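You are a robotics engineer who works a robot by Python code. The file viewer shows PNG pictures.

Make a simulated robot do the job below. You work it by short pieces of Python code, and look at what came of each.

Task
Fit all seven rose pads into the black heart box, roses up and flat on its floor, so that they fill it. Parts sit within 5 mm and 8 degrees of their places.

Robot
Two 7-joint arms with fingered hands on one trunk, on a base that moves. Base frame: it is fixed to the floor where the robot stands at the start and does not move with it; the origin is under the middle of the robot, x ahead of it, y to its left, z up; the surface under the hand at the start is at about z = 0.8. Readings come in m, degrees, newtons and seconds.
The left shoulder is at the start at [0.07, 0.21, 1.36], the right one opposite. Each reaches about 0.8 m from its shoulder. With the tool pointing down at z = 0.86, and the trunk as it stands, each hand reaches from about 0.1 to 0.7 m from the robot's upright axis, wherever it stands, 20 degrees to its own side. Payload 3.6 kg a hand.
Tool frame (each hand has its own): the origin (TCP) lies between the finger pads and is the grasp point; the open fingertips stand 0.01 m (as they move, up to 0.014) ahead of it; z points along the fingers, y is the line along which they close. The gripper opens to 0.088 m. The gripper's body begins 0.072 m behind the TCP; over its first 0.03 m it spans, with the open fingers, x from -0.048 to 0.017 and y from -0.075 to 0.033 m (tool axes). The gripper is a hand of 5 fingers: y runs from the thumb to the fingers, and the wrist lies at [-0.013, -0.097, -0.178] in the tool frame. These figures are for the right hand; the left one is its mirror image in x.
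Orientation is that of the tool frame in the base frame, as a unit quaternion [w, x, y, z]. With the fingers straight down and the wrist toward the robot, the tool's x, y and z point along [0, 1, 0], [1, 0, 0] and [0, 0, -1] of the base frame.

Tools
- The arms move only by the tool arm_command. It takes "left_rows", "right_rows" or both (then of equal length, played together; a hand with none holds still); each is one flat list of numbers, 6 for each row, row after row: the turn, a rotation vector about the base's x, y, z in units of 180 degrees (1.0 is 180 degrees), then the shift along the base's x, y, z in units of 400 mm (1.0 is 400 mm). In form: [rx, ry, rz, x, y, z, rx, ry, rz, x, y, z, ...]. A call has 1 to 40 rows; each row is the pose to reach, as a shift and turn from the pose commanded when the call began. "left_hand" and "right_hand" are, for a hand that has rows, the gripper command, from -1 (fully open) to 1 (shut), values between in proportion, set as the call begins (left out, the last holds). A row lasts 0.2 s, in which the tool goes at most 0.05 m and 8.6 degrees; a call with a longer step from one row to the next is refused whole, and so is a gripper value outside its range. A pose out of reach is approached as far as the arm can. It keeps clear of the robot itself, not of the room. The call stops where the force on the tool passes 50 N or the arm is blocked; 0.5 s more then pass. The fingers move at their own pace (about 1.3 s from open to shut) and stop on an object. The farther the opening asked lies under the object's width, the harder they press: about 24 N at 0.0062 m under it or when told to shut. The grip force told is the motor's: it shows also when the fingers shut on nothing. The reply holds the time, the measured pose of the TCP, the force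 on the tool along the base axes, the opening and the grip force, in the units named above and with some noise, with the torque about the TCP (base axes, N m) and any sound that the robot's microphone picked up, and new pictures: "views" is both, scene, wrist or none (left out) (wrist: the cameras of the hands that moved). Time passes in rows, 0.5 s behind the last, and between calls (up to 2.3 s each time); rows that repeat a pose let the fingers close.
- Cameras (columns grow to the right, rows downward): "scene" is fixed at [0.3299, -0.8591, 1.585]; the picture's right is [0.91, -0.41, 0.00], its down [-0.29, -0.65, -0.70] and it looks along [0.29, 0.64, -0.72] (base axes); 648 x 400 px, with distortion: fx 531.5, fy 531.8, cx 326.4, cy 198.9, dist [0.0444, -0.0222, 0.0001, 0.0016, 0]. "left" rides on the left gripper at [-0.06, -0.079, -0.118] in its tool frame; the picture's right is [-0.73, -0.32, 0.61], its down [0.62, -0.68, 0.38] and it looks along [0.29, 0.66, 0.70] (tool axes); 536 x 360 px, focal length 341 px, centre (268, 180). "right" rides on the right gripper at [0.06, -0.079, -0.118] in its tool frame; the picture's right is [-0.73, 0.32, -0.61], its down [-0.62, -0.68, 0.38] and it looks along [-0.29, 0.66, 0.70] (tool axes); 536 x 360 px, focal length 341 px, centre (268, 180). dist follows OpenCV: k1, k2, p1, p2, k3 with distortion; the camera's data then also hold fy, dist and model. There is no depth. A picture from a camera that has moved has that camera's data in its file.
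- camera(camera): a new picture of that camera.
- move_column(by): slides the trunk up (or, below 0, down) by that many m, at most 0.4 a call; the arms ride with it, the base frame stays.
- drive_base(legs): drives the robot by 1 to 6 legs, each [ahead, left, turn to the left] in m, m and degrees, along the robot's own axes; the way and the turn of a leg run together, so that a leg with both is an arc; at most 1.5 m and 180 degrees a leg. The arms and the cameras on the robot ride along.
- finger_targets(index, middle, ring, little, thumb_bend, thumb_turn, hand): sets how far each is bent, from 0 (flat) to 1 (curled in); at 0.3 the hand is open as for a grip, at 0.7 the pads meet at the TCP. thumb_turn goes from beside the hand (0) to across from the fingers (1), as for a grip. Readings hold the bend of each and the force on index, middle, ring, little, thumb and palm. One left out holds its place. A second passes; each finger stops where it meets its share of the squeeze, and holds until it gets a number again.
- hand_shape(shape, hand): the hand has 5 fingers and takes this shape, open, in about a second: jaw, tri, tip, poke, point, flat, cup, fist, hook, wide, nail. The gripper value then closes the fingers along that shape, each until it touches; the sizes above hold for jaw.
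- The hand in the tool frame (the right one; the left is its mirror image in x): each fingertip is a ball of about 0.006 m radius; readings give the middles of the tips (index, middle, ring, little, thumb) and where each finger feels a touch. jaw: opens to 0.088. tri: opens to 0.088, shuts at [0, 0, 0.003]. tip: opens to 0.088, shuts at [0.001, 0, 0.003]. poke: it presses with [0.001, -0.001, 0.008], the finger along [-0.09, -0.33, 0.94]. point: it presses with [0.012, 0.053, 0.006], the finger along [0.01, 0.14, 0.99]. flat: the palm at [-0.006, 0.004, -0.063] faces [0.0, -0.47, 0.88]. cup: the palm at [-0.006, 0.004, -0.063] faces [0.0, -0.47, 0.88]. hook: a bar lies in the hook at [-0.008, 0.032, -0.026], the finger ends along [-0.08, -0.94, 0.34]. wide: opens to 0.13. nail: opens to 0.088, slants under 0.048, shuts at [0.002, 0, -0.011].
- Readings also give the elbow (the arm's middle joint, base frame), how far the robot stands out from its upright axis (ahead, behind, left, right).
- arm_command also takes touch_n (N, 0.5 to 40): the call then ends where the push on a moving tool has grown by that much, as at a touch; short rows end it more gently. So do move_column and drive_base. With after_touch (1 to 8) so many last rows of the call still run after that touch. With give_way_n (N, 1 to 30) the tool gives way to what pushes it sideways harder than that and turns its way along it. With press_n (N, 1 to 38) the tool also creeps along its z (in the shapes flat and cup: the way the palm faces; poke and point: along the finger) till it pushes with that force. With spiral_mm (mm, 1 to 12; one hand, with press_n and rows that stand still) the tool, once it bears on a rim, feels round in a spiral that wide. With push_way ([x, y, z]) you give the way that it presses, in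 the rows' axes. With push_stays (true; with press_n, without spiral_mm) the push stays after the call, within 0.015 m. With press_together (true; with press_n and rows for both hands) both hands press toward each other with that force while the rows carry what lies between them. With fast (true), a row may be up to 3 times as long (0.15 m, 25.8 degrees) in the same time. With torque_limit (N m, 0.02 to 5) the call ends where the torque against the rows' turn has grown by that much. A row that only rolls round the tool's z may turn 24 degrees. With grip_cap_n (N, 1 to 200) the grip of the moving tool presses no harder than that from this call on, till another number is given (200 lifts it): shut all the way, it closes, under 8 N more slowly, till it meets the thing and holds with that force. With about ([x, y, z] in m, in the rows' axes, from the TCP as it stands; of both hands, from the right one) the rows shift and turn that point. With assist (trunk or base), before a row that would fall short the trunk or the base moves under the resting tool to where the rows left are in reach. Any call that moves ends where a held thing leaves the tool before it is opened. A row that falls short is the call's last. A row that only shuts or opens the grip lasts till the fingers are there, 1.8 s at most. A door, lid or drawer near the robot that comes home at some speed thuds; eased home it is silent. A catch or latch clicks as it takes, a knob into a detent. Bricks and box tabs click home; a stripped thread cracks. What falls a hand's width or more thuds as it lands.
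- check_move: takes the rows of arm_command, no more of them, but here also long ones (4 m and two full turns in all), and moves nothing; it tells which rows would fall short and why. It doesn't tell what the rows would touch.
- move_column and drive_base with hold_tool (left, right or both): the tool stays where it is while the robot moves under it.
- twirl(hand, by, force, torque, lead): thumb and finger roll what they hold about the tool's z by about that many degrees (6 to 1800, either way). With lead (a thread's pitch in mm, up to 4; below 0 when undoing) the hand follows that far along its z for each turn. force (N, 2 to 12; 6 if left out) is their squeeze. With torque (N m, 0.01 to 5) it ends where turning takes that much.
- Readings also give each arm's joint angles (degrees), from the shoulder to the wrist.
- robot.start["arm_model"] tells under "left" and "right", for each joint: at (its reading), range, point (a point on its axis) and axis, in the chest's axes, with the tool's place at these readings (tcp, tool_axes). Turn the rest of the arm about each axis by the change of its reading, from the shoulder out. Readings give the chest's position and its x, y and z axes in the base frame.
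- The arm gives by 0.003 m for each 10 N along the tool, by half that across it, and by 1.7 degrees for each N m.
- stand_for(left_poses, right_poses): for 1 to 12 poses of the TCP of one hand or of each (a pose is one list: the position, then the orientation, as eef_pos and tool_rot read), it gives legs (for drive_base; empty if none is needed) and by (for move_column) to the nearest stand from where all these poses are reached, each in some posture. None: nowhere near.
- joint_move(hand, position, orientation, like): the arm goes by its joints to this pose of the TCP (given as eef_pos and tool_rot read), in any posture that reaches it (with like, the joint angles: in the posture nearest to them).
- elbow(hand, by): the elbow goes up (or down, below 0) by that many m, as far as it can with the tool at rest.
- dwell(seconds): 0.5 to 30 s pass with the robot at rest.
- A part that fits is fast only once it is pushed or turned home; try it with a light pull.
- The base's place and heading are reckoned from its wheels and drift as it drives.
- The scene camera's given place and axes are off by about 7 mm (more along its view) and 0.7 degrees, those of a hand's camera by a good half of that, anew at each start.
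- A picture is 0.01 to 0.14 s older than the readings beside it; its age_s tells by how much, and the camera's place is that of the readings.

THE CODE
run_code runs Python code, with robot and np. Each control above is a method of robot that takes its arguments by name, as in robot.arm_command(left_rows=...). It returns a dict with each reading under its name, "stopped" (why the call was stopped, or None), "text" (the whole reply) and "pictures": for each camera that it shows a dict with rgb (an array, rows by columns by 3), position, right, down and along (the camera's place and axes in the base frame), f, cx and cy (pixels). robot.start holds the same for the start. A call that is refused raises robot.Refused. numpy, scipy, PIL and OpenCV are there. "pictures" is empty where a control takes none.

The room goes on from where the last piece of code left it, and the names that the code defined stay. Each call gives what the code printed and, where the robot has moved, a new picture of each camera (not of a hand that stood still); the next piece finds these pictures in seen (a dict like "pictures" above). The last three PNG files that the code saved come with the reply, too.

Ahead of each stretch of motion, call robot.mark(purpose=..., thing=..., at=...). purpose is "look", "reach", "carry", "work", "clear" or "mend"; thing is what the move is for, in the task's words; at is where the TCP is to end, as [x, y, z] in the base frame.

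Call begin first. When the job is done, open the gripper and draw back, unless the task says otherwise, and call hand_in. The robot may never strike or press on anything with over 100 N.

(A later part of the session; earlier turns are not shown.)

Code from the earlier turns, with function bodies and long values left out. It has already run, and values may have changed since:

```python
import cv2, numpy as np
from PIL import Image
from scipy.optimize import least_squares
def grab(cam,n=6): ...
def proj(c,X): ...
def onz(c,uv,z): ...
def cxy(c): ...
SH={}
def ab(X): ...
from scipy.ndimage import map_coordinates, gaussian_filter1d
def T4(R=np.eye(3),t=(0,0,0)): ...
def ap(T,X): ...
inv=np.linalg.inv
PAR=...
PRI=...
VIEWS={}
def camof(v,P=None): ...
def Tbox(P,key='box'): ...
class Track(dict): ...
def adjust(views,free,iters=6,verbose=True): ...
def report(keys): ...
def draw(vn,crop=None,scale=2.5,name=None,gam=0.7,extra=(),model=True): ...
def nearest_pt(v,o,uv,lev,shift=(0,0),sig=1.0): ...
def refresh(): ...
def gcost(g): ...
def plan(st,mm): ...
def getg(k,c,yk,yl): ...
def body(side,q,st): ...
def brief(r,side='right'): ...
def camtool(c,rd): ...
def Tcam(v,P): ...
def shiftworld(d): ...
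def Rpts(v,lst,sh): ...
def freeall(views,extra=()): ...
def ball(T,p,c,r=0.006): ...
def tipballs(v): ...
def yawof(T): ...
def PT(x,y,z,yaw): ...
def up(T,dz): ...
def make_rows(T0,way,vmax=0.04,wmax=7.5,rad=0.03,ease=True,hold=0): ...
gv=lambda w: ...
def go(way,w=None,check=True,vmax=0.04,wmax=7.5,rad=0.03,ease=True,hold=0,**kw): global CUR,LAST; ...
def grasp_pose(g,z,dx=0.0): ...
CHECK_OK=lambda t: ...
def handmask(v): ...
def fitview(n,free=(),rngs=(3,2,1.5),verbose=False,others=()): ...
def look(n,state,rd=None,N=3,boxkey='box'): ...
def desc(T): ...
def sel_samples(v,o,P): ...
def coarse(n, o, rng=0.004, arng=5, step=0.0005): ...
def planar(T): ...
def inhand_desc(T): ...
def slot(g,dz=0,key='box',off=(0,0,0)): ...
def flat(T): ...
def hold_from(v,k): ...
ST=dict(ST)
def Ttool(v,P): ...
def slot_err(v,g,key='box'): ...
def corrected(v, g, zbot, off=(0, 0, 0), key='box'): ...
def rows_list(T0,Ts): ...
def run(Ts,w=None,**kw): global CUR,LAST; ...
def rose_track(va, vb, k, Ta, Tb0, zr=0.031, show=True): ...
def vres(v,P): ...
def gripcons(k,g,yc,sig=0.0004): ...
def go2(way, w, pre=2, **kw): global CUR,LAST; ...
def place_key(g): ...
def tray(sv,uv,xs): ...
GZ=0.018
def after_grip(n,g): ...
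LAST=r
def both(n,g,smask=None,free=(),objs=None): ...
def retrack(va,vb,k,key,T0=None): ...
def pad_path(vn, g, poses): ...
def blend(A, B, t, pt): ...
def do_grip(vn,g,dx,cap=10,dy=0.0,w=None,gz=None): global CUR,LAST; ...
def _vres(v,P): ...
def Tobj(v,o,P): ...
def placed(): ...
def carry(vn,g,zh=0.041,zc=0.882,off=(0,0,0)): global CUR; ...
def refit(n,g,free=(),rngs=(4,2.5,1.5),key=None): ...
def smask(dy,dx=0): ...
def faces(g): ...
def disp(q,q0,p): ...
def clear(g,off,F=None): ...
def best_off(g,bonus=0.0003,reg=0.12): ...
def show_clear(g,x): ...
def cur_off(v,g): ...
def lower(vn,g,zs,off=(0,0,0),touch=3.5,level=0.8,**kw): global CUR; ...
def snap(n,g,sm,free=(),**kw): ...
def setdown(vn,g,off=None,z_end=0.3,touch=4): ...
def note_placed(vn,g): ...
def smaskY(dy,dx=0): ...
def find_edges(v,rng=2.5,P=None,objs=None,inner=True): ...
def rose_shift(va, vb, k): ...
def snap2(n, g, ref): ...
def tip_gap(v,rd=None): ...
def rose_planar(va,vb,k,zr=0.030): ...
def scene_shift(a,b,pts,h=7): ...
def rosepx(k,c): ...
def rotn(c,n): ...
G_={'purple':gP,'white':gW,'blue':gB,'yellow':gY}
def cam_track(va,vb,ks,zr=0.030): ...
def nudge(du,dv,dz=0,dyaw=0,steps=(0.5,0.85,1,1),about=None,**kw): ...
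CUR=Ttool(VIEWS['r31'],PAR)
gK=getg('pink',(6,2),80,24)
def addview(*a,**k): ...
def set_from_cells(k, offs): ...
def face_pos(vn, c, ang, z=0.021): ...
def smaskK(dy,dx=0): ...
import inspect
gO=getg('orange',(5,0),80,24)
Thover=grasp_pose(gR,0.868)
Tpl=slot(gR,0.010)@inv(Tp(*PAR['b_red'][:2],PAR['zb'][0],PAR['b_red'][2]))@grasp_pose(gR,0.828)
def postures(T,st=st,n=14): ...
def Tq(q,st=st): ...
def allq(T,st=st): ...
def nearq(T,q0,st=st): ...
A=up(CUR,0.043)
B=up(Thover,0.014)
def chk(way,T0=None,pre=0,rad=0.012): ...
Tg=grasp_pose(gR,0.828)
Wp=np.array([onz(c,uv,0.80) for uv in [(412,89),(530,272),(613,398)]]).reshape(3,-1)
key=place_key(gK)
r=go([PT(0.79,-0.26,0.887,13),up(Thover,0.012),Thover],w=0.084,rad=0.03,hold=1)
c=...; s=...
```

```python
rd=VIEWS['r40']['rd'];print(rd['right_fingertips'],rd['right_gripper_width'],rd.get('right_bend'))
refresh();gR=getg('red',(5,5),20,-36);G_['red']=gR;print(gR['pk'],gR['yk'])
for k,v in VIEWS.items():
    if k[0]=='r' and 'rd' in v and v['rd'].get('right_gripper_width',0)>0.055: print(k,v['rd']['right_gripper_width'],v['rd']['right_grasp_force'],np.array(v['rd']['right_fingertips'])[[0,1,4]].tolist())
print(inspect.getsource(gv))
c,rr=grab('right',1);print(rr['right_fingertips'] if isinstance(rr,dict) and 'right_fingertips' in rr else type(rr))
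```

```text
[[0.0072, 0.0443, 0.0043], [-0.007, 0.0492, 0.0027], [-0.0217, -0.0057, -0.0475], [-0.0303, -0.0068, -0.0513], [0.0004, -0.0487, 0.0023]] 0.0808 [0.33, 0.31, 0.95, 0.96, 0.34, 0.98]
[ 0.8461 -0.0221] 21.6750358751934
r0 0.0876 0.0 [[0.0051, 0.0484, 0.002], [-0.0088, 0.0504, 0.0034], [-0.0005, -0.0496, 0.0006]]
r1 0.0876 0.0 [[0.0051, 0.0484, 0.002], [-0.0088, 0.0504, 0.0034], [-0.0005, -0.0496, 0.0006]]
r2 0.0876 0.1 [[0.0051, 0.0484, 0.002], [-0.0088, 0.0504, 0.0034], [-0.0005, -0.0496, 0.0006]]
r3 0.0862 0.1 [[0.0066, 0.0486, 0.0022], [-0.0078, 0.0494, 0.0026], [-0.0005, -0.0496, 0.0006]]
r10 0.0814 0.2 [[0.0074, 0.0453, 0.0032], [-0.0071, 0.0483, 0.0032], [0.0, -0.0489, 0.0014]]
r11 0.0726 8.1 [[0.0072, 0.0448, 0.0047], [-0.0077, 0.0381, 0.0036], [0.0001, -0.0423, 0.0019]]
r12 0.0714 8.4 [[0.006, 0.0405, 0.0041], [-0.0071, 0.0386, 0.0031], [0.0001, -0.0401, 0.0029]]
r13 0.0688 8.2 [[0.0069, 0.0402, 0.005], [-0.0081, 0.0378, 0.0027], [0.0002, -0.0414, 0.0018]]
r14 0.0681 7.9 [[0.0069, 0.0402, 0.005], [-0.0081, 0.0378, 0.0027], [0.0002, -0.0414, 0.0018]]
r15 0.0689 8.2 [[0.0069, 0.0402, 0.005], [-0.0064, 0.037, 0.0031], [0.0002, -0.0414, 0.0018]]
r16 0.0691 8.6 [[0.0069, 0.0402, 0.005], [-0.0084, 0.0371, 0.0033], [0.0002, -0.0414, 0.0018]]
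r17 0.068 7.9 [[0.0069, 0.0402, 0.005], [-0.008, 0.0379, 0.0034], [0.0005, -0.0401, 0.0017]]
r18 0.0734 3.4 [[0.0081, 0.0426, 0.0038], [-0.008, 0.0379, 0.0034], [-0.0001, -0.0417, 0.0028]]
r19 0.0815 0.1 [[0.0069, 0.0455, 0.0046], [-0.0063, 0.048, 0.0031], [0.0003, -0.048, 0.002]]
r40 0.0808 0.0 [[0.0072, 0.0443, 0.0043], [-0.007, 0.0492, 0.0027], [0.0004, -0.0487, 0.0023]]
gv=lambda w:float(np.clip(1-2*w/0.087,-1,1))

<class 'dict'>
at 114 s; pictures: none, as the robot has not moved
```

```python
def do_grip2(vn,g,dx,cap=10,dy=0.0,w=None,gz=None,wait=6):
    global CUR,LAST
    k=g['k'];CUR=Ttool(VIEWS[vn],PAR);Tg=grasp_pose(g,PAR['zb'][0]+(gz or GZ),dx)@T4(t=(0,dy,0));print('from',desc(CUR),'to',desc(Tg))
    robot.mark(purpose='reach',thing=k+' rose pad',at=[float(x) for x in Tg[:3,3]])
    Tm=Tg.copy();Tm[2,3]=CUR[2,3]-0.010
    r=go([Tm,Tg],w=w,vmax=0.012,rad=0.004,touch_n=None) if False else go([Tm,Tg],w=w,vmax=0.012,rad=0.004)
    if r is None or r['stopped']: return None
    print(r['right_fingertips'])
    if max(r['right_finger forces'])>1.0: print('finger touches');return None
    r=robot.arm_command(right_rows=[0.]*6*wait,right_hand=1.0,grip_cap_n=cap);LAST=r;brief(r);print(r['right_fingertips']);return r
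r=do_grip2('r40',gR,0.0,cap=11,dy=0.0012,w=0.087,gz=0.019)
v=after_grip('r41',gR);draw('r41',None,2,'a.png')
```

```text
from [848.79 -23.38 864.74] yaw 21.33 tilt [-0.3  -0.29] to [847.19 -21.62 828.19] yaw 21.68 tilt [0. 0.]
5 rows t 115.3 stop None pos [0.8447, -0.0199, 0.8314] yaw 21.76 tilt [0. 0.] F [-0.9, 0.1, -0.3] T [-0.01, 0.03, 0.03] w 0.0847 grip 0.1 ff [0.1, 0.0, 0.0, 0.0, 0.0, 0.0] q [38.5, 41.5, -27.5, 47.5, 35.2, -45.4, 23.2] elbow [0.5204, -0.2269, 1.0791] chest z 1.2482
    ["right joints allow a turn about the tool's z of: [50.0, -30.0]"]
[[0.0064, 0.049, 0.0023], [-0.0063, 0.0504, 0.0029], [-0.0217, -0.0057, -0.0475], [-0.0303, -0.0068, -0.0513], [0.0014, -0.0511, 0.0007]]
t 117.2 stop None pos [0.8447, -0.02, 0.8313] yaw 21.76 tilt [0.16 0.03] F [0.8, -0.4, 0.6] T [-0.02, -0.01, 0.02] w 0.0688 grip 10.7 ff [5.0, 4.5, 0.1, 0.0, 9.3, 0.0] q [38.4, 41.5, -27.5, 47.6, 35.2, -45.4, 23.2] elbow [0.5204, -0.2269, 1.0791] chest z 1.2482
    ['right_touch: [[0.0064, 0.0328, 0.0032], [-0.0078, 0.0327, 0.0031], -, -, [-0.0007, -0.0375, -0.001]]', "right joints allow a turn about the tool's z of: [50.0, -30.0]"]
[[0.0064, 0.0358, 0.0024], [-0.0078, 0.0357, 0.0027], [-0.0207, -0.006, -0.0534], [-0.0303, -0.0069, -0.0583], [0.0002, -0.0416, 0.0028]]
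coarse red 26 0.06 [-3. -1.] 0.2
{'r41': (34, 0.25)}
[844.77 -19.48 830.43] yaw 21.81 tilt [ 0.08 -0.04]
b_red [ 829.35  -28.71 -145.3 ] +- [0.74 0.72 4.55]
b2_red [ 826.22  -29.69 -143.16] +- [0.77 0.71 5.32]
n_r41 [ 0.   -0.    0.01 -0.17  0.12  0.  ] +- [0.7  0.7  0.53 1.49 1.49 1.5 ]
pad in tool: [ -2.57 -21.04  21.22] yaw 120.01 tilt [-0.07  0.06] grip point [[-2.57 -3.04 21.24]]
at 117 s; pictures: scene, right, a.png
```

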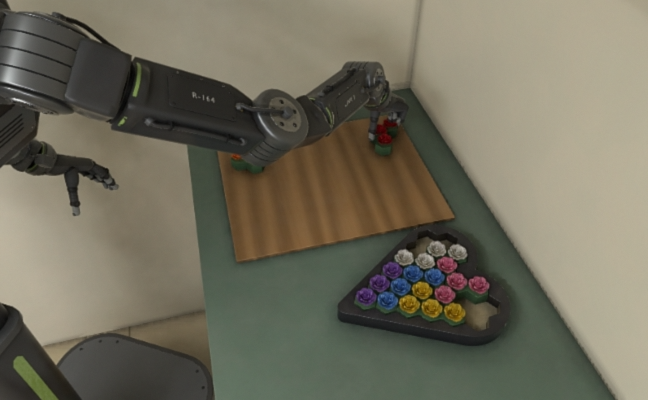

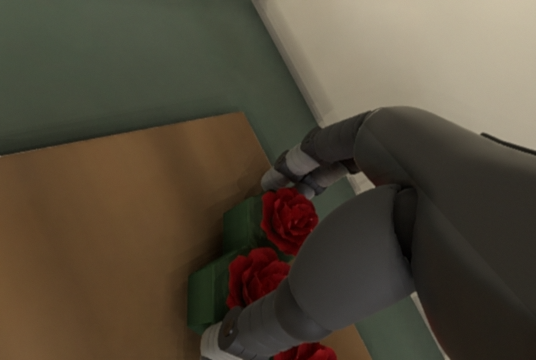

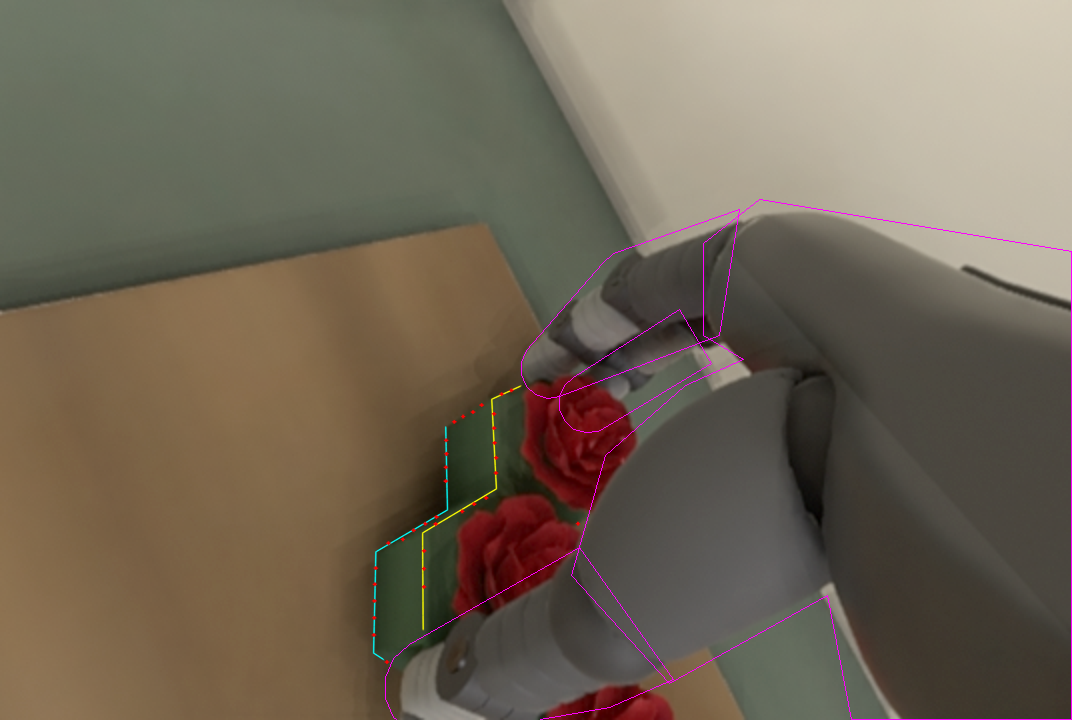

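```python
PAR['b_red']=PAR['b2_red'].copy();refresh();gR=getg('red',(5,5),20,-36);G_['red']=gR
Ta=Ttool(VIEWS['r41'],PAR);Tg=grasp_pose(gR,PAR['zb'][0]+0.0187,-0.0002)@T4(t=(0,0.0022,0));d=Tg[:3,3]-Ta[:3,3];print(d*1000)
robot.mark(purpose='mend',thing='red rose pad',at=[float(x) for x in Tg[:3,3]])
T0=CUR.copy()
r=run([T0,T4(t=d*0.5)@T0,T4(t=d)@T0],w=0.078)
print(r['right_fingertips'])
v=look('r42',ST);fitview('r42',['b_red']);H=inv(Ttool(v,PAR))@Tobj(v,'red',PAR);print(desc(Ttool(v,PAR)),inhand_desc(H),'grip point',(ap(H,np.r_[gR['loc'],0.0])*1000).round(2))
```

```text
[ 0.2787 -2.8982 -2.5361]
t 119.4 stop None pos [0.8454, -0.0216, 0.829] yaw 21.76 tilt [0. 0.] F [0.3, 0.3, 0.3] T [0.01, 0.0, 0.0] w 0.0783 grip 0.1 ff [0.0, 0.1, 0.0, 0.0, 0.0, 0.0] q [38.3, 41.5, -27.4, 47.1, 35.4, -44.9, 22.8] elbow [0.5207, -0.2278, 1.0773] chest z 1.2482
    ["right joints allow a turn about the tool's z of: [50.0, -20.0]"]
[[0.0074, 0.045, 0.0024], [-0.0084, 0.045, 0.0031], [-0.0198, -0.0054, -0.0471], [-0.0307, -0.007, -0.0512], [-0.0003, -0.0458, 0.002]]
{'r42': (29, 0.2)}
[845.29 -21.61 828.59] yaw 21.75 tilt [ 0.28 -0.02] pad in tool: [  0.11 -20.2   19.31] yaw 120.28 tilt [-0.12  0.25] grip point [[ 0.02 -2.2  19.39]]
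at 119 s; pictures: scene, right
```

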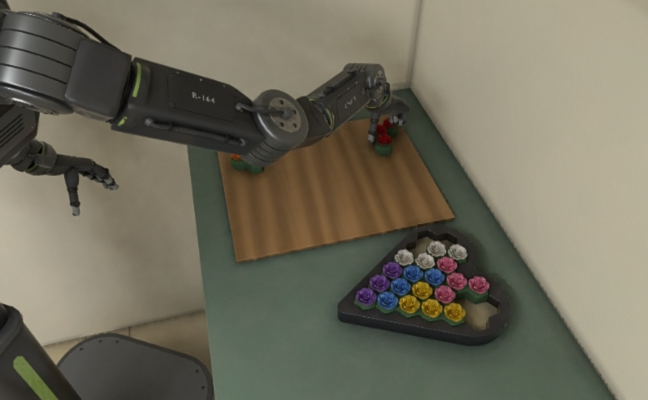

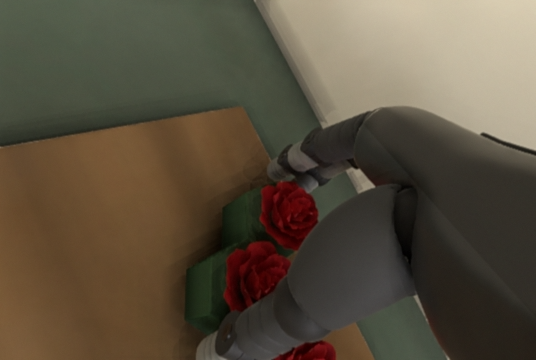

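```python
robot.mark(purpose='reach',thing='red rose pad',at=[float(x) for x in Tg[:3,3]])
r=run([CUR]*4,right_hand=1.0,grip_cap_n=11);print(r['right_fingertips'])
v=after_grip('r43',gR);draw('r43',None,2,'a.png')
```

```text
t 121.3 stop None pos [0.8454, -0.0216, 0.8289] yaw 21.60 tilt [-0.06 -0.09] F [-0.3, -0.4, -0.3] T [0.01, 0.01, 0.04] w 0.0661 grip 11.1 ff [5.8, 5.0, 0.0, 0.1, 10.7, 0.0] q [38.3, 41.5, -27.4, 47.1, 35.4, -44.9, 22.8] elbow [0.5207, -0.2278, 1.0773] chest z 1.2482
    ['right_touch: [[0.007, 0.0346, 0.0033], [-0.0076, 0.0333, 0.0027], -, -, [-0.0002, -0.036, 0.0007]]', "right joints allow a turn about the tool's z of: [50.0, -20.0]"]
[[0.0072, 0.038, 0.0028], [-0.0081, 0.0381, 0.0026], [-0.0209, -0.0063, -0.0526], [-0.0299, -0.0064, -0.0567], [-0.0004, -0.04, 0.0033]]
coarse red 27 0.06 [1.5 1. ] -0.5
{'r43': (30, 0.18)}
[845.15 -21.55 828.14] yaw 21.75 tilt [ 0.27 -0.04]
b_red [ 826.58  -29.   -148.8 ] +- [0.76 0.71 4.83]
b2_red [ 827.75  -28.37 -165.69] +- [0.76 0.71 5.15]
n_r43 [ 0.   -0.    0.42  0.02 -0.01 -0.  ] +- [0.7  0.7  0.5  1.5  1.49 1.5 ]
pad in tool: [  0.16 -18.77  18.87] yaw 121.24 tilt [-0.14  0.23] grip point [[-0.23 -0.78 18.95]]
at 121 s; pictures: scene, right, a.png
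```

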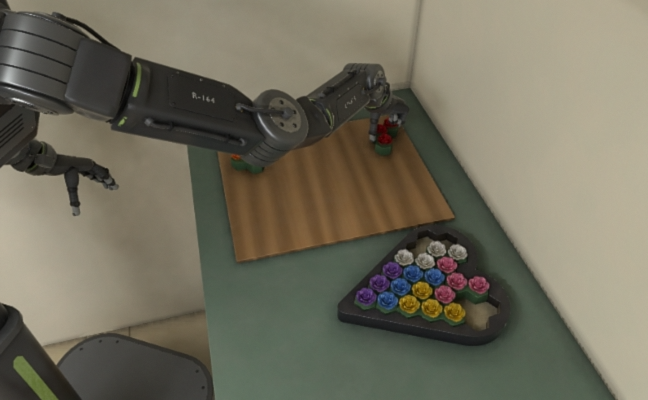

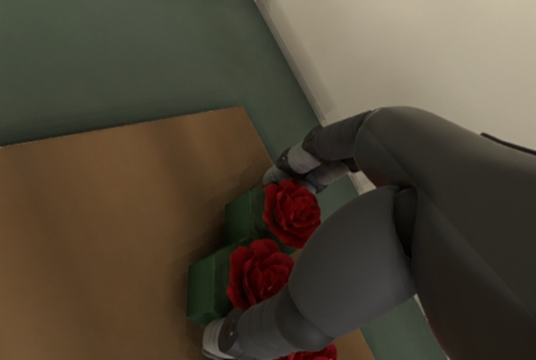

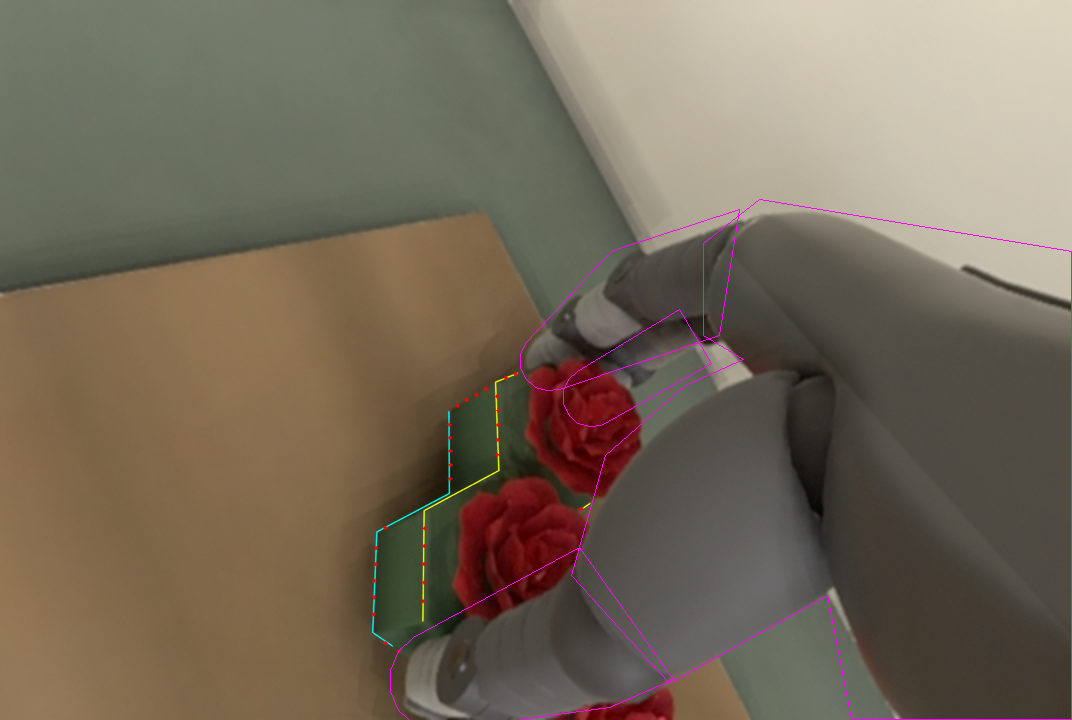

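```python
pts={f'{k[0]}{c}':rosepx(k,c) for k,cs in {'purple':[(0,0),(2,2)],'blue':[(1,0),(2,1),(3,2),(4,2)],'yellow':[(2,0),(3,0),(4,0),(3,1)],'white':[(3,3),(4,3),(5,4)]}.items() for c in cs}
pts['boxtip']=(342,310,8);pts['boxlobe']=(490,337,8)
scene_shift('s34','s40',pts)
scene_shift('s32','s40',{**pts,'w64':rosepx('white',(6,4))})
for k in ('white','blue','yellow'): rose_planar('r34','r39',k)
T=rose_planar('r34','r39','pink');placed()
offR=best_off(gR)
```

```text
s34 -> s40 {'p(0, 0)': [0.0, -0.07], 'p(2, 2)': [0.01, 0.01], 'b(1, 0)': [0.04, -0.0], 'b(2, 1)': [0.01, 0.02], 'b(3, 2)': [0.02, -0.03], 'b(4, 2)': [0.07, 0.05], 'y(2, 0)': [0.22, -0.09], 'y(3, 0)': [0.21, -0.2], 'y(4, 0)': [-0.12, -0.58], 'y(3, 1)': [0.54, -0.3], 'w(3, 3)': [0.01, -0.04], 'w(4, 3)': [0.13, -0.05], 'w(5, 4)': [-0.0, 0.1], 'boxtip': [-0.01, -0.16], 'boxlobe': [0.35, -0.14]}
s32 -> s40 {'p(0, 0)': [-0.0, -0.05], 'p(2, 2)': [-0.03, -0.01], 'b(1, 0)': [-0.02, 0.01], 'b(2, 1)': [0.0, 0.03], 'b(3, 2)': [0.02, -0.01], 'b(4, 2)': [-0.01, -0.01], 'y(2, 0)': [0.17, -0.1], 'y(3, 0)': [0.12, -0.13], 'y(4, 0)': [-0.17, -0.58], 'y(3, 1)': [0.47, -0.2], 'w(3, 3)': [-0.01, -0.02], 'w(4, 3)': [0.01, -0.01], 'w(5, 4)': [0.03, 0.01], 'boxtip': [-0.01, 0.03], 'boxlobe': [-0.01, 0.02], 'w64': [-0.02, 0.03]}
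white 4241 moved [[-0.35, -0.72], [-0.34, -0.7], [-0.34, -0.75], [-0.36, -0.77]]
blue 2811 moved [[-0.59, -0.87], [-0.59, -0.97], [-0.56, -0.92], [-0.62, -0.82]]
yellow 317 moved [[-0.66, -1.38], [-0.9, -1.79], [-0.43, -0.97], [-0.19, -1.38]]
pink 8921 moved [[0.07, -0.44], [0.7, -0.44], [-0.25, -0.98], [-0.25, 0.11]]
pink [[-0.78, -1.57], [-1.06, -1.57], [-0.65, -1.33], [-0.65, -1.8]] yaw 0.43
purple [[-1.0, -0.17], [-1.02, -0.13], [-0.98, -0.2]] yaw 0.06
yellow [[-0.7, -0.08], [-0.51, 0.25], [-0.89, -0.41], [-1.08, -0.09]] yaw 0.61
blue [[-0.09, 0.53], [-0.1, 0.82], [-0.18, 0.67], [-0.01, 0.38]] yaw 0.27
white [[-0.62, 0.47], [-0.37, 0.89], [-0.38, 0.05], [-0.62, -0.37]] yaw -0.77
off [-0.08 -0.23] -0.11 tightest [(((4, 4), 'whit', -90), 0.57), (((4, 4), 'whit', -30), 0.87), (((6, 5), 'rim', -30), 0.87), (((4, 4), 'whit', -150), 0.9), (((4, 4), 'rim', 150), 0.91)]
at 121 s; pictures: none, as the robot has not moved
```

```python
set_from_cells('yellow',{(3,0):(-0.55,-0.25),(4,0):(-0.66,-0.33),(2,0):(-0.7,-0.5)})
set_from_cells('pink',{(5,2):(-0.3,-1.0),(5,3):(-0.2,-1.0),(6,2):(-0.35,-0.9)})
r=carry('r43',gR,0.043,0.883,off=offR)
if r:
    v=look('r44',ST);rose_shift('r43','r44','red')
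    c,_=grab('scene',5);Image.fromarray(np.clip(c['rgb'],0,255).astype(np.uint8)).crop((330,150,530,330)).resize((1000,900),Image.BICUBIC).save('b.png');draw('r44',None,2,'a.png')
```

```text
hover [ 784.42 -349.56  873.07] yaw -33.43 tilt [0. 0.]
13 rows t 125.3 stop None pos [0.7844, -0.3482, 0.8722] yaw -33.28 tilt [0.1  0.05] F [0.5, 0.6, 0.6] T [0.0, -0.03, 0.02] w 0.0658 grip 11.5 ff [5.4, 4.6, 0.1, 0.0, 10.0, 0.0] q [-40.9, 70.8, 22.6, 85.8, 36.2, -62.3, 87.8] elbow [0.4645, -0.445, 1.1591] chest z 1.2455
    ['right_touch: [[0.0077, 0.035, 0.0027], [-0.0072, 0.0349, 0.0027], -, -, [-0.0002, -0.0358, 0.0032]]', "right joints allow a turn about the tool's z of: [30.0, -50.0]"]
[[0.008, 0.039, 0.0036], [-0.0069, 0.039, 0.0027], [-0.0208, -0.0043, -0.0555], [-0.0306, -0.0052, -0.0584], [0.0012, -0.0399, 0.0036]]
rose shift px [(0.0, -0.9, 0.84), None, None]
at 125 s; pictures: scene, right, b.png, a.png
```

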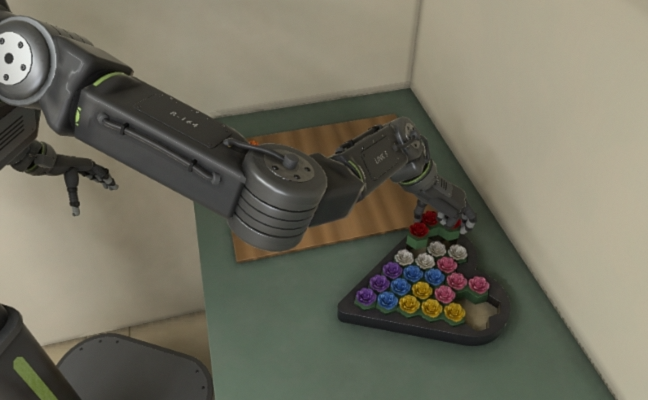

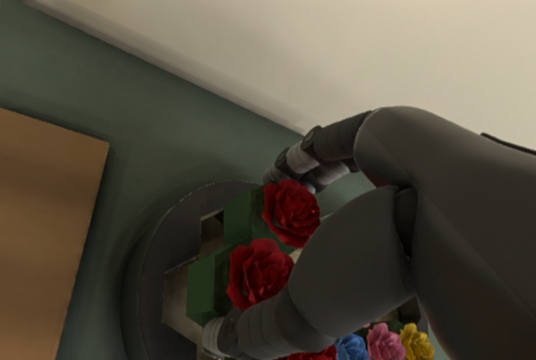

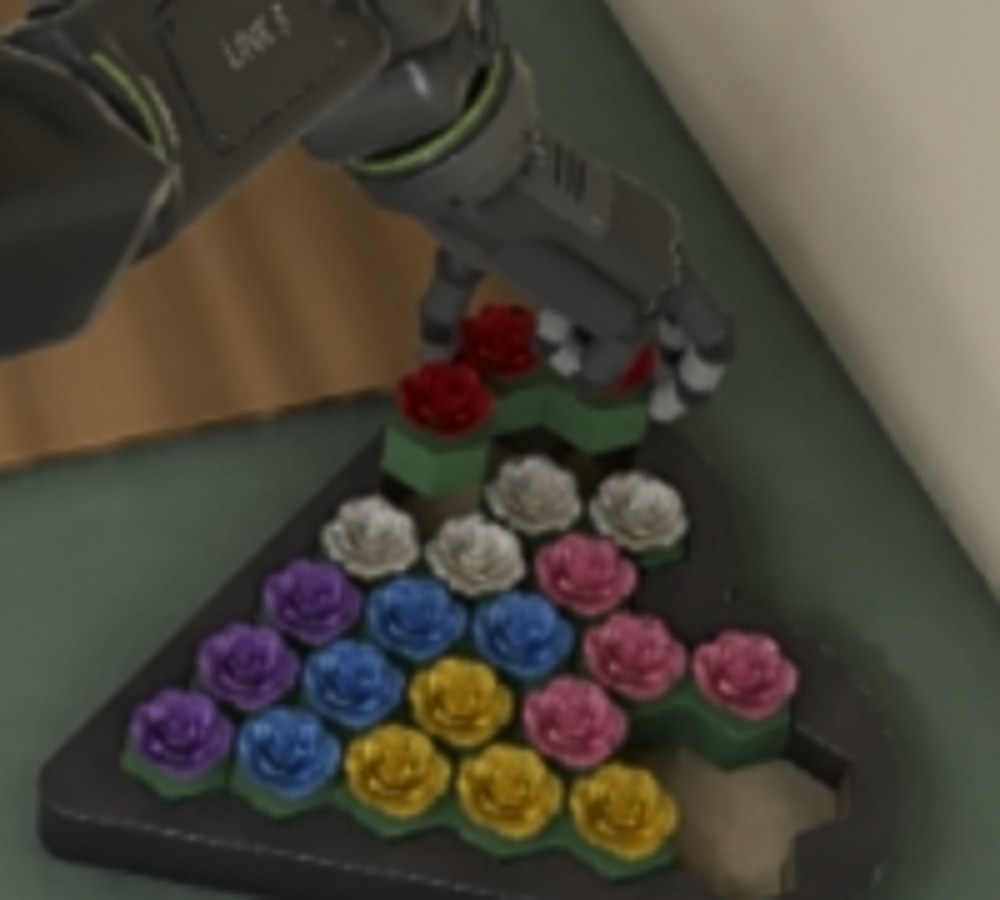

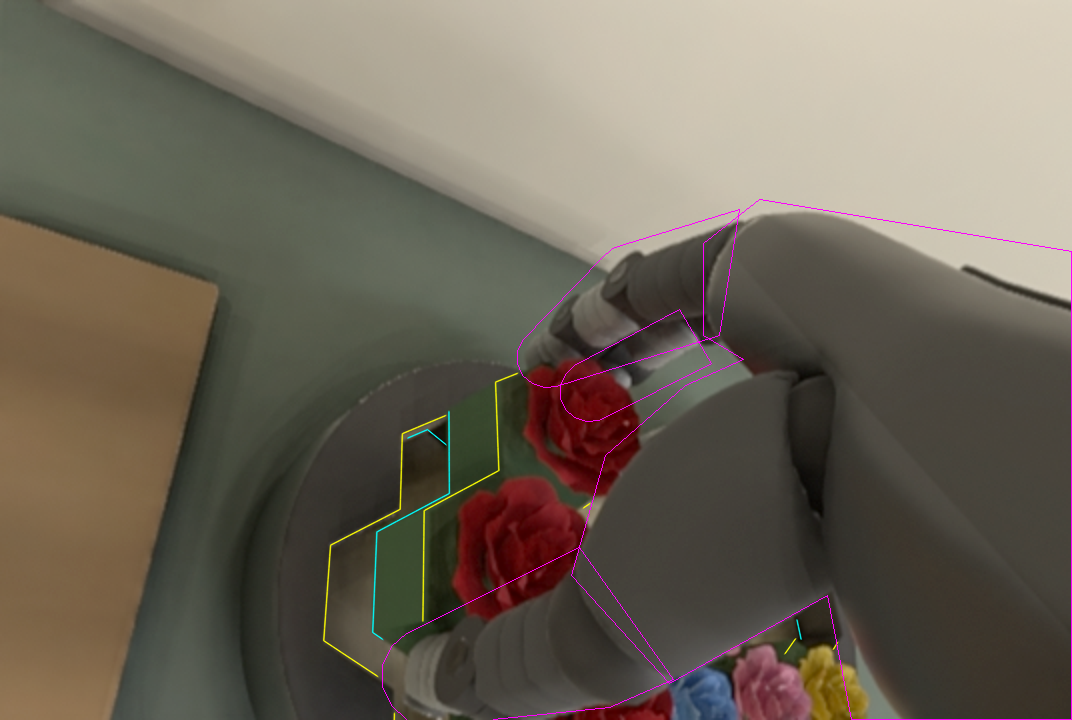

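```python
def smaskR(dy,dx=0): return [[(0,0),(300,60),(440,100),(490,200+dy),(480+dx,228+dy),(469+dx,236+dy),(459+dx,236+dy),(458+dx,231+dy),(449+dx,231+dy),(438+dx,226+dy),(436+dx,212+dy),(425+dx,212+dy),(423+dx,224+dy),(412+dx,222+dy),(411+dx,198+dy),(390,186+dy),(366,198+dy),(330,230+dy),(290,262),(230,250),(0,100)]]
s=addview('s44','scene',c,LAST,ST,masks=smaskR(0));s['toolview']='r44'
v=refit(44,gR);show_clear(gR,cur_off(v,gR));print(inhand_desc(inv(Ttool(v,PAR))@Tobj(v,'red',PAR)))
draw('r44',(130,150,330,360),5,'a.png');draw('s44',(390,195,490,285),10,'b.png')
```

```text
{'r44': (62, 0.34), 's44': (131, 0.45)}
n_r44 [ 0.24  0.13 -0.84 -0.6  -0.31 -0.84] +- [0.14 0.14 0.34 1.43 1.27 1.16]
h_red [-0.5   0.24  0.25 -3.37  9.59 -6.46] +- [0.22 0.16 0.36 9.03 7.02 4.43]
red cells off (u,v,z mm): [[-0.81, 0.96, 43.64], [-0.89, 0.83, 43.2], [-0.89, 1.09, 43.68]] yaw -0.25 tilt [ 0.44 -0.64]
pink [[-0.29, -0.96], [-0.25, -0.96], [-0.31, -0.99], [-0.31, -0.93]] yaw -0.06
purple [[-1.0, -0.17], [-1.02, -0.13], [-0.98, -0.2]] yaw 0.06
yellow [[-0.64, -0.36], [-0.59, -0.29], [-0.68, -0.43], [-0.72, -0.36]] yaw 0.13
blue [[-0.09, 0.53], [-0.1, 0.82], [-0.18, 0.67], [-0.01, 0.38]] yaw 0.27
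white [[-0.62, 0.47], [-0.37, 0.89], [-0.38, 0.05], [-0.62, -0.37]] yaw -0.77
[ 783.81 -348.89  873.41] yaw -33.20 tilt [0.14 0.02]
off [-0.84  0.94] -0.25 tightest [(((4, 4), 'rim', 150), -0.44), (((5, 5), 'rim', 150), -0.31), (((4, 4), 'rim', 90), -0.18), (((5, 5), 'rim', 90), -0.05), (((6, 5), 'rim', 90), 0.08)]
pad in tool: [  0.62 -19.07  18.62] yaw 121.61 tilt [-0.26  0.8 ]
at 125 s; pictures: a.png, b.png
```

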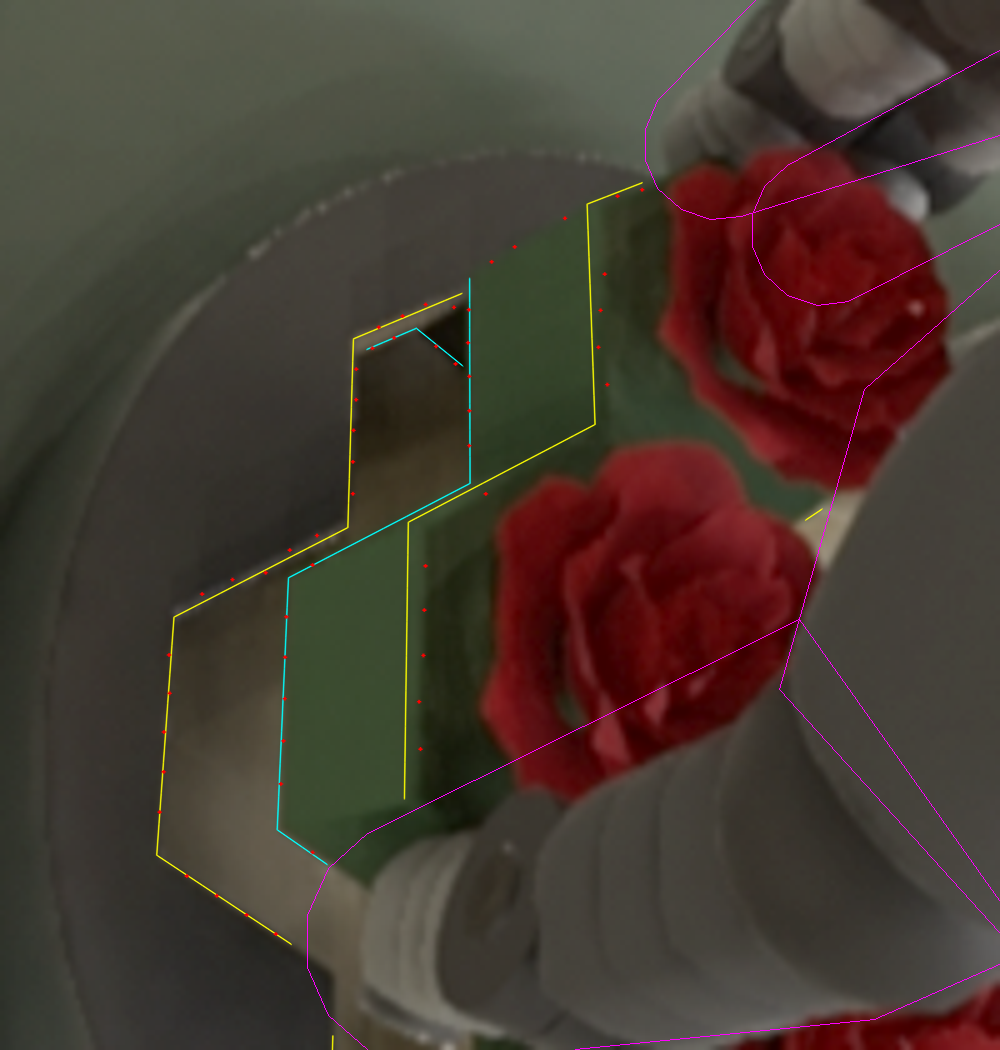

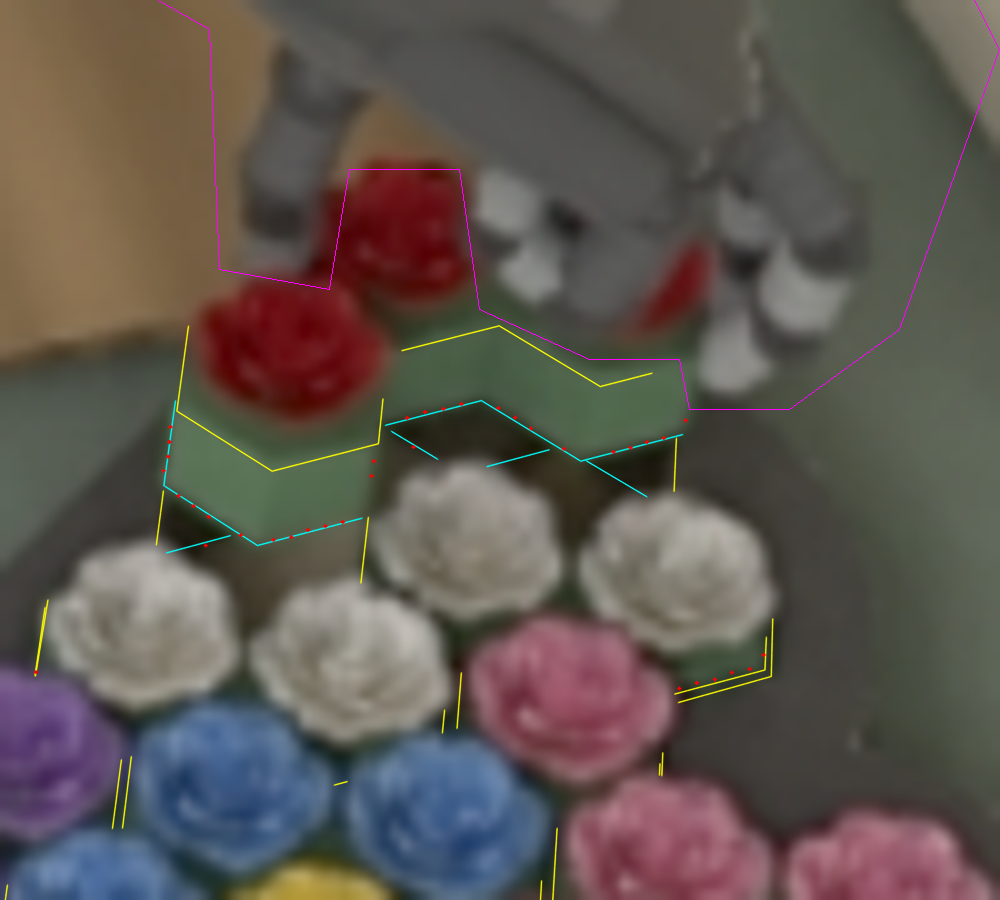

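```python
offR=np.array([0.0,-0.00015,np.radians(-0.1)])
hR=PAR['h_red'].copy()
r=lower('r44',gR,(42,39,35,31,27,25,25),offR,level=0.6,touch=None)
v=look('r45',ST);rose_shift('r44','r45','red')
c,_=grab('scene',5);s=addview('s45','scene',c,LAST,ST,masks=smaskR(8,-2));s['toolview']='r45'
def fit_hand(n,g,rngs=(4,2.5,1.5)):
    v=VIEWS['r%d'%n];s=VIEWS['s%d'%n]
    for rng in rngs:
        find_edges(v,rng,inner=False,objs=['box']);find_edges(s,min(rng,2),objs=['box',g['k']],inner=False)
        for o in list(v['E']):
            if o!='box': v['E'].pop(o)
        adjust(['r%d'%n,'s%d'%n],['n_r%d'%n],verbose=rng<2)
    report(['n_r%d'%n]);slot_err(v,g);print(desc(Ttool(v,PAR)),'cmd',desc(CUR));show_clear(g,cur_off(v,g));return v
fit_hand(45,gR)
draw('r45',(130,150,330,360),5,'a.png');draw('s45',(390,195,490,285),10,'b.png')
```

```text
t 127.0 stop None pos [0.7858, -0.3515, 0.8551] yaw -33.28 tilt [-0.09 -0.31] F [-0.6, 0.3, 0.2] T [0.0, -0.02, 0.04] w 0.0658 grip 10.7 ff [5.3, 4.6, 0.1, 0.0, 10.0, 0.0] q [-36.2, 71.7, 14.6, 82.7, 35.7, -59.6, 89.7] elbow [0.4655, -0.4429, 1.1584] chest z 1.2466
    ['right_touch: [[0.0085, 0.0347, 0.0026], [-0.0074, 0.0345, 0.0023], -, -, [0.0006, -0.0361, 0.0023]]', "right joints allow a turn about the tool's z of: [30.0, -40.0]"]
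rose shift px [(0.6, 0.3, 0.9), None, None]
{'r45': (19, 0.37), 's45': (83, 1.21)}
n_r45 [ 0.96 -0.17 -0.26 -0.28  0.25  0.04] +- [0.18 0.21 0.49 1.49 1.49 1.46]
red cells off (u,v,z mm): [[-0.09, -1.7, 24.83], [-0.21, -1.9, 24.4], [-0.21, -1.5, 25.13]] yaw -0.37 tilt [ 0.67 -0.21]
[ 784.38 -351.5   854.61] yaw -33.32 tilt [-0.13 -0.39] cmd [ 784.48 -349.89  854.96] yaw -33.05 tilt [ 0.38 -0.38]
off [-0.12 -1.71] -0.37 tightest [(((4, 4), 'whit', -90), -0.73), (((5, 5), 'whit', -90), -0.51), (((6, 5), 'whit', -90), -0.29), (((6, 5), 'rim', -30), 0.12), (((4, 4), 'whit', -150), 0.17)]
at 127 s; pictures: scene, right, a.png, b.png
```

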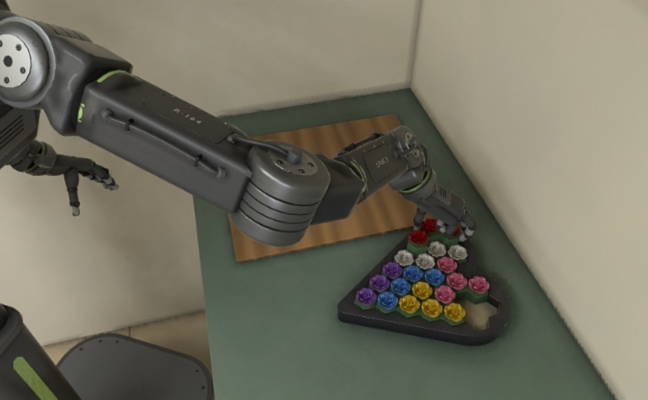

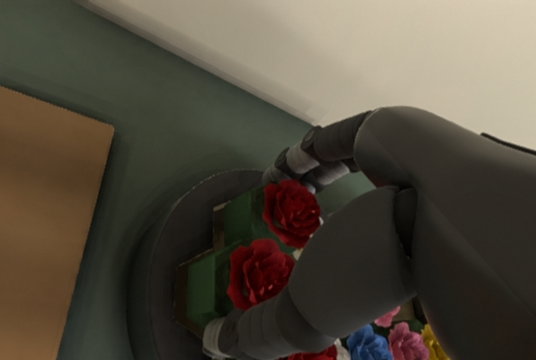

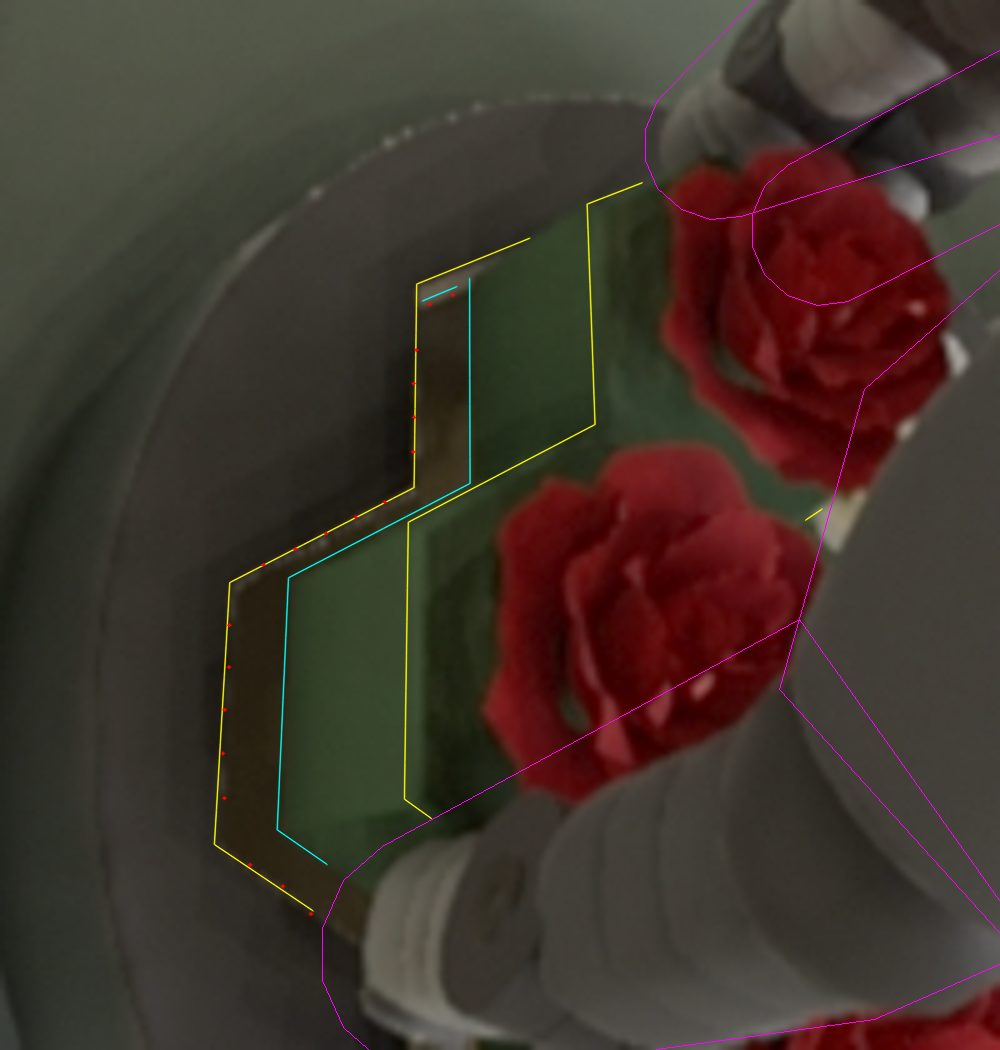

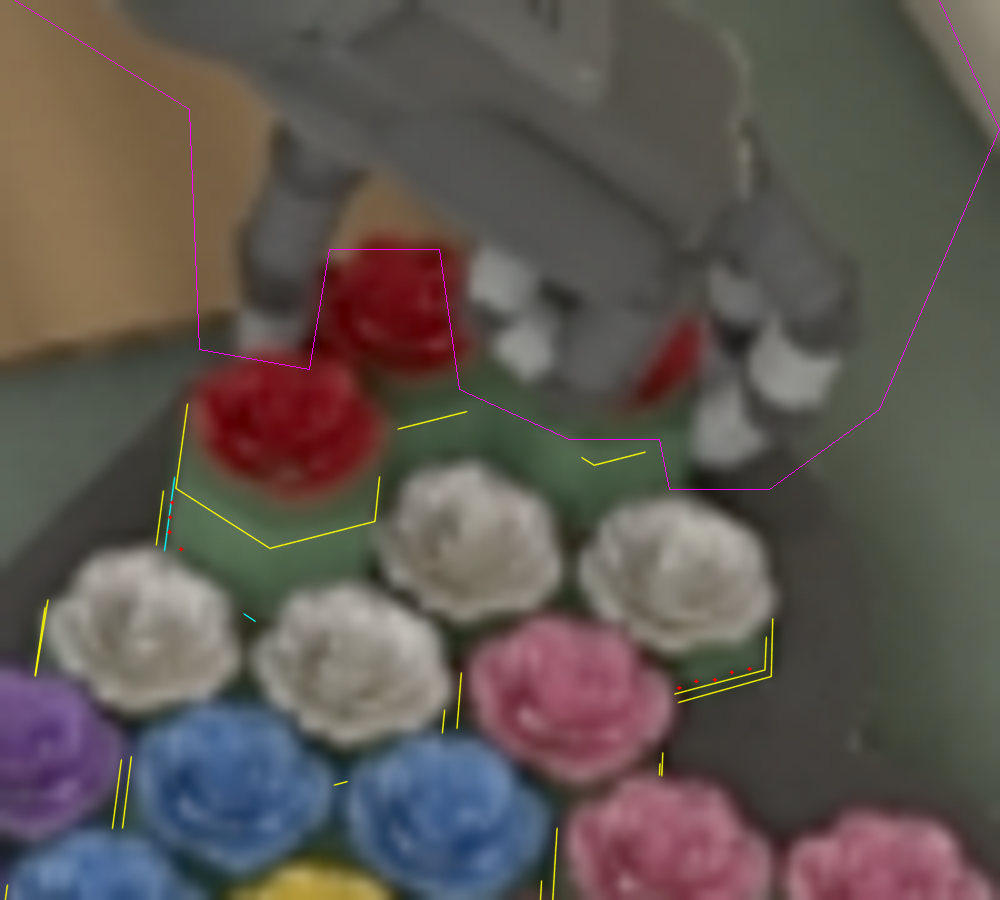

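```python
ne=PAR['n_r45'].copy()
cam_track('r44','r45',['pink','blue','yellow']);slot_err(VIEWS['r45'],gR);nt=PAR['n_r45'].copy()
def scene_rose(a,b,g,i,h=6,zr=0.030):
    # shift of rose i of the held pad between two scene pictures, against the model's
    va,vb=VIEWS[a],VIEWS[b];c=camof(va);C=np.r_[cxy(SH[g['k']])[i]*0.036,zr];Pa=ap(Tobj(va,g['k'],PAR),C);Pb=ap(Tobj(vb,g['k'],PAR),C);ua,ub=proj(c,Pa)[0],proj(c,Pb)[0]
    gg=np.arange(-h,h+.1,0.5);X,Y=np.meshgrid(gg,gg);m=X**2+Y**2<=h*h;X,Y=X[m],Y[m]
    S_=lambda I,u:np.stack([map_coordinates(I[...,k],[Y+u[1]-.5,X+u[0]-.5],order=3) for k in range(3)],1)
    a_=S_(va['img'],ua);d=least_squares(lambda d:(S_(vb['img'],ub+d[:2])*d[2]+d[3]-a_).ravel(),[0,0,1,0],loss='soft_l1',f_scale=3).x[:2]
    w=(onz(c,[ub+d],Pb[0,2])-Pb)[0]@Tbox(PAR)[:3,:3]*1000;print('rose',i,'px',d.round(2),'is off the model by (u,v)',w[:2].round(2));return w
scene_rose('s44','s45',gR,2);scene_rose('s44','s45',gR,0,h=5)
PAR['n_r45']=ne.copy();slot_err(VIEWS['r45'],gR)
scene_rose('s44','s45',gR,2);scene_rose('s44','s45',gR,0,h=5)
scene_shift('s44','s45',{'w33':rosepx('white',(3,3)),'w43':rosepx('white',(4,3)),'w54':rosepx('white',(5,4)),'w64':rosepx('white',(6,4))},h=6)
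```

```text
r45 tracked 1592 [ 784.79 -351.96  854.21] yaw -33.32 tilt [-0.14 -0.4 ] [ 0.81  0.43  0.13 -0.15 -0.06  0.06]
red cells off (u,v,z mm): [[0.35, -2.12, 24.44], [0.23, -2.32, 24.0], [0.24, -1.92, 24.75]] yaw -0.37 tilt [ 0.69 -0.2 ]
rose 2 px [-0.32 -0.68] is off the model by (u,v) [0.15 1.6 ]
rose 0 px [-0.54 -0.81] is off the model by (u,v) [-0.06  2.05]
red cells off (u,v,z mm): [[-0.09, -1.7, 24.83], [-0.21, -1.9, 24.4], [-0.21, -1.5, 25.13]] yaw -0.37 tilt [ 0.67 -0.21]
rose 2 px [-0.   -0.43] is off the model by (u,v) [0.42 0.89]
rose 0 px [-0.24 -0.55] is off the model by (u,v) [0.18 1.33]
s44 -> s45 {'w33': [-0.29, -0.84], 'w43': [-0.43, -0.6], 'w54': [-0.35, -0.53], 'w64': [-0.05, 0.08]}
at 127 s; pictures: none, as the robot has not moved
```

```python
robot.mark(purpose='carry',thing='red rose pad',at=[0.7845,-0.3498,0.840])
d=Tbox(PAR)[:3,:3]@np.array([-0.05,1.4,0])/1000
T0=CUR.copy()
Ts=[T4(t=d*f+np.array([0,0,-dz/1000]))@T0 for f,dz in [(0.6,0.0),(1,0.3),(1,1.2),(1,2.4),(1,3.6),(1,4.8),(1,6.0),(1,7.2),(1,8.4)]]
r=run(Ts,touch_n=2.5)
v=look('r46',ST);rose_shift('r44','r46','red')
c,_=grab('scene',5);s=addview('s46','scene',c,LAST,ST,masks=smaskR(11,-2));s['toolview']='r46'
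cam_track('r45','r46',['pink','blue','yellow']);slot_err(v,gR);scene_rose('s44','s46',gR,2);scene_rose('s44','s46',gR,0,h=5);tip_gap(v)
scene_shift('s44','s46',{'w33':rosepx('white',(3,3)),'w43':rosepx('white',(4,3)),'w54':rosepx('white',(5,4)),'w64':rosepx('white',(6,4))},h=6)
draw('r46',(130,150,330,360),5,'a.png');draw('s46',(390,195,490,285),10,'b.png')
```

```text
t 129.1 stop None pos [0.786, -0.3481, 0.8468] yaw -33.28 tilt [-0.09 -0.31] F [-0.6, 0.1, 0.4] T [0.03, 0.02, 0.0] w 0.0658 grip 11.2 ff [5.3, 4.7, 0.0, 0.0, 10.0, 0.1] q [-33.1, 71.4, 11.1, 81.6, 35.0, -59.0, 90.2] elbow [0.4685, -0.438, 1.1536] chest z 1.2465
    ['right_touch: [[0.0078, 0.0349, 0.0036], [-0.0078, 0.0353, 0.003], -, -, [0.001, -0.0354, 0.0032]]', "right joints allow a turn about the tool's z of: [30.0, -40.0]"]
rose shift px [(0.6, 0.3, 0.9), None, None]
r46 tracked 1571 [ 784.37 -349.12  846.78] yaw -33.35 tilt [-0.06 -0.37] [-0.31 -0.45 -0.16  0.44  0.4   0.72]
red cells off (u,v,z mm): [[-0.27, 0.69, 16.99], [-0.4, 0.48, 16.58], [-0.39, 0.91, 17.24]] yaw -0.40 tilt [ 0.6  -0.24]
rose 2 px [0.36 0.01] is off the model by (u,v) [ 0.59 -0.22]
rose 0 px [ 0.1  -0.12] is off the model by (u,v) [0.3  0.21]
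tips over the rim (index, middle, thumb) [7.2 8.2 7.7]
s44 -> s46 {'w33': [-0.32, -0.76], 'w43': [-0.38, -0.58], 'w54': [-0.28, -0.48], 'w64': [-0.11, 0.01]}
at 129 s; pictures: scene, right, a.png, b.png
```

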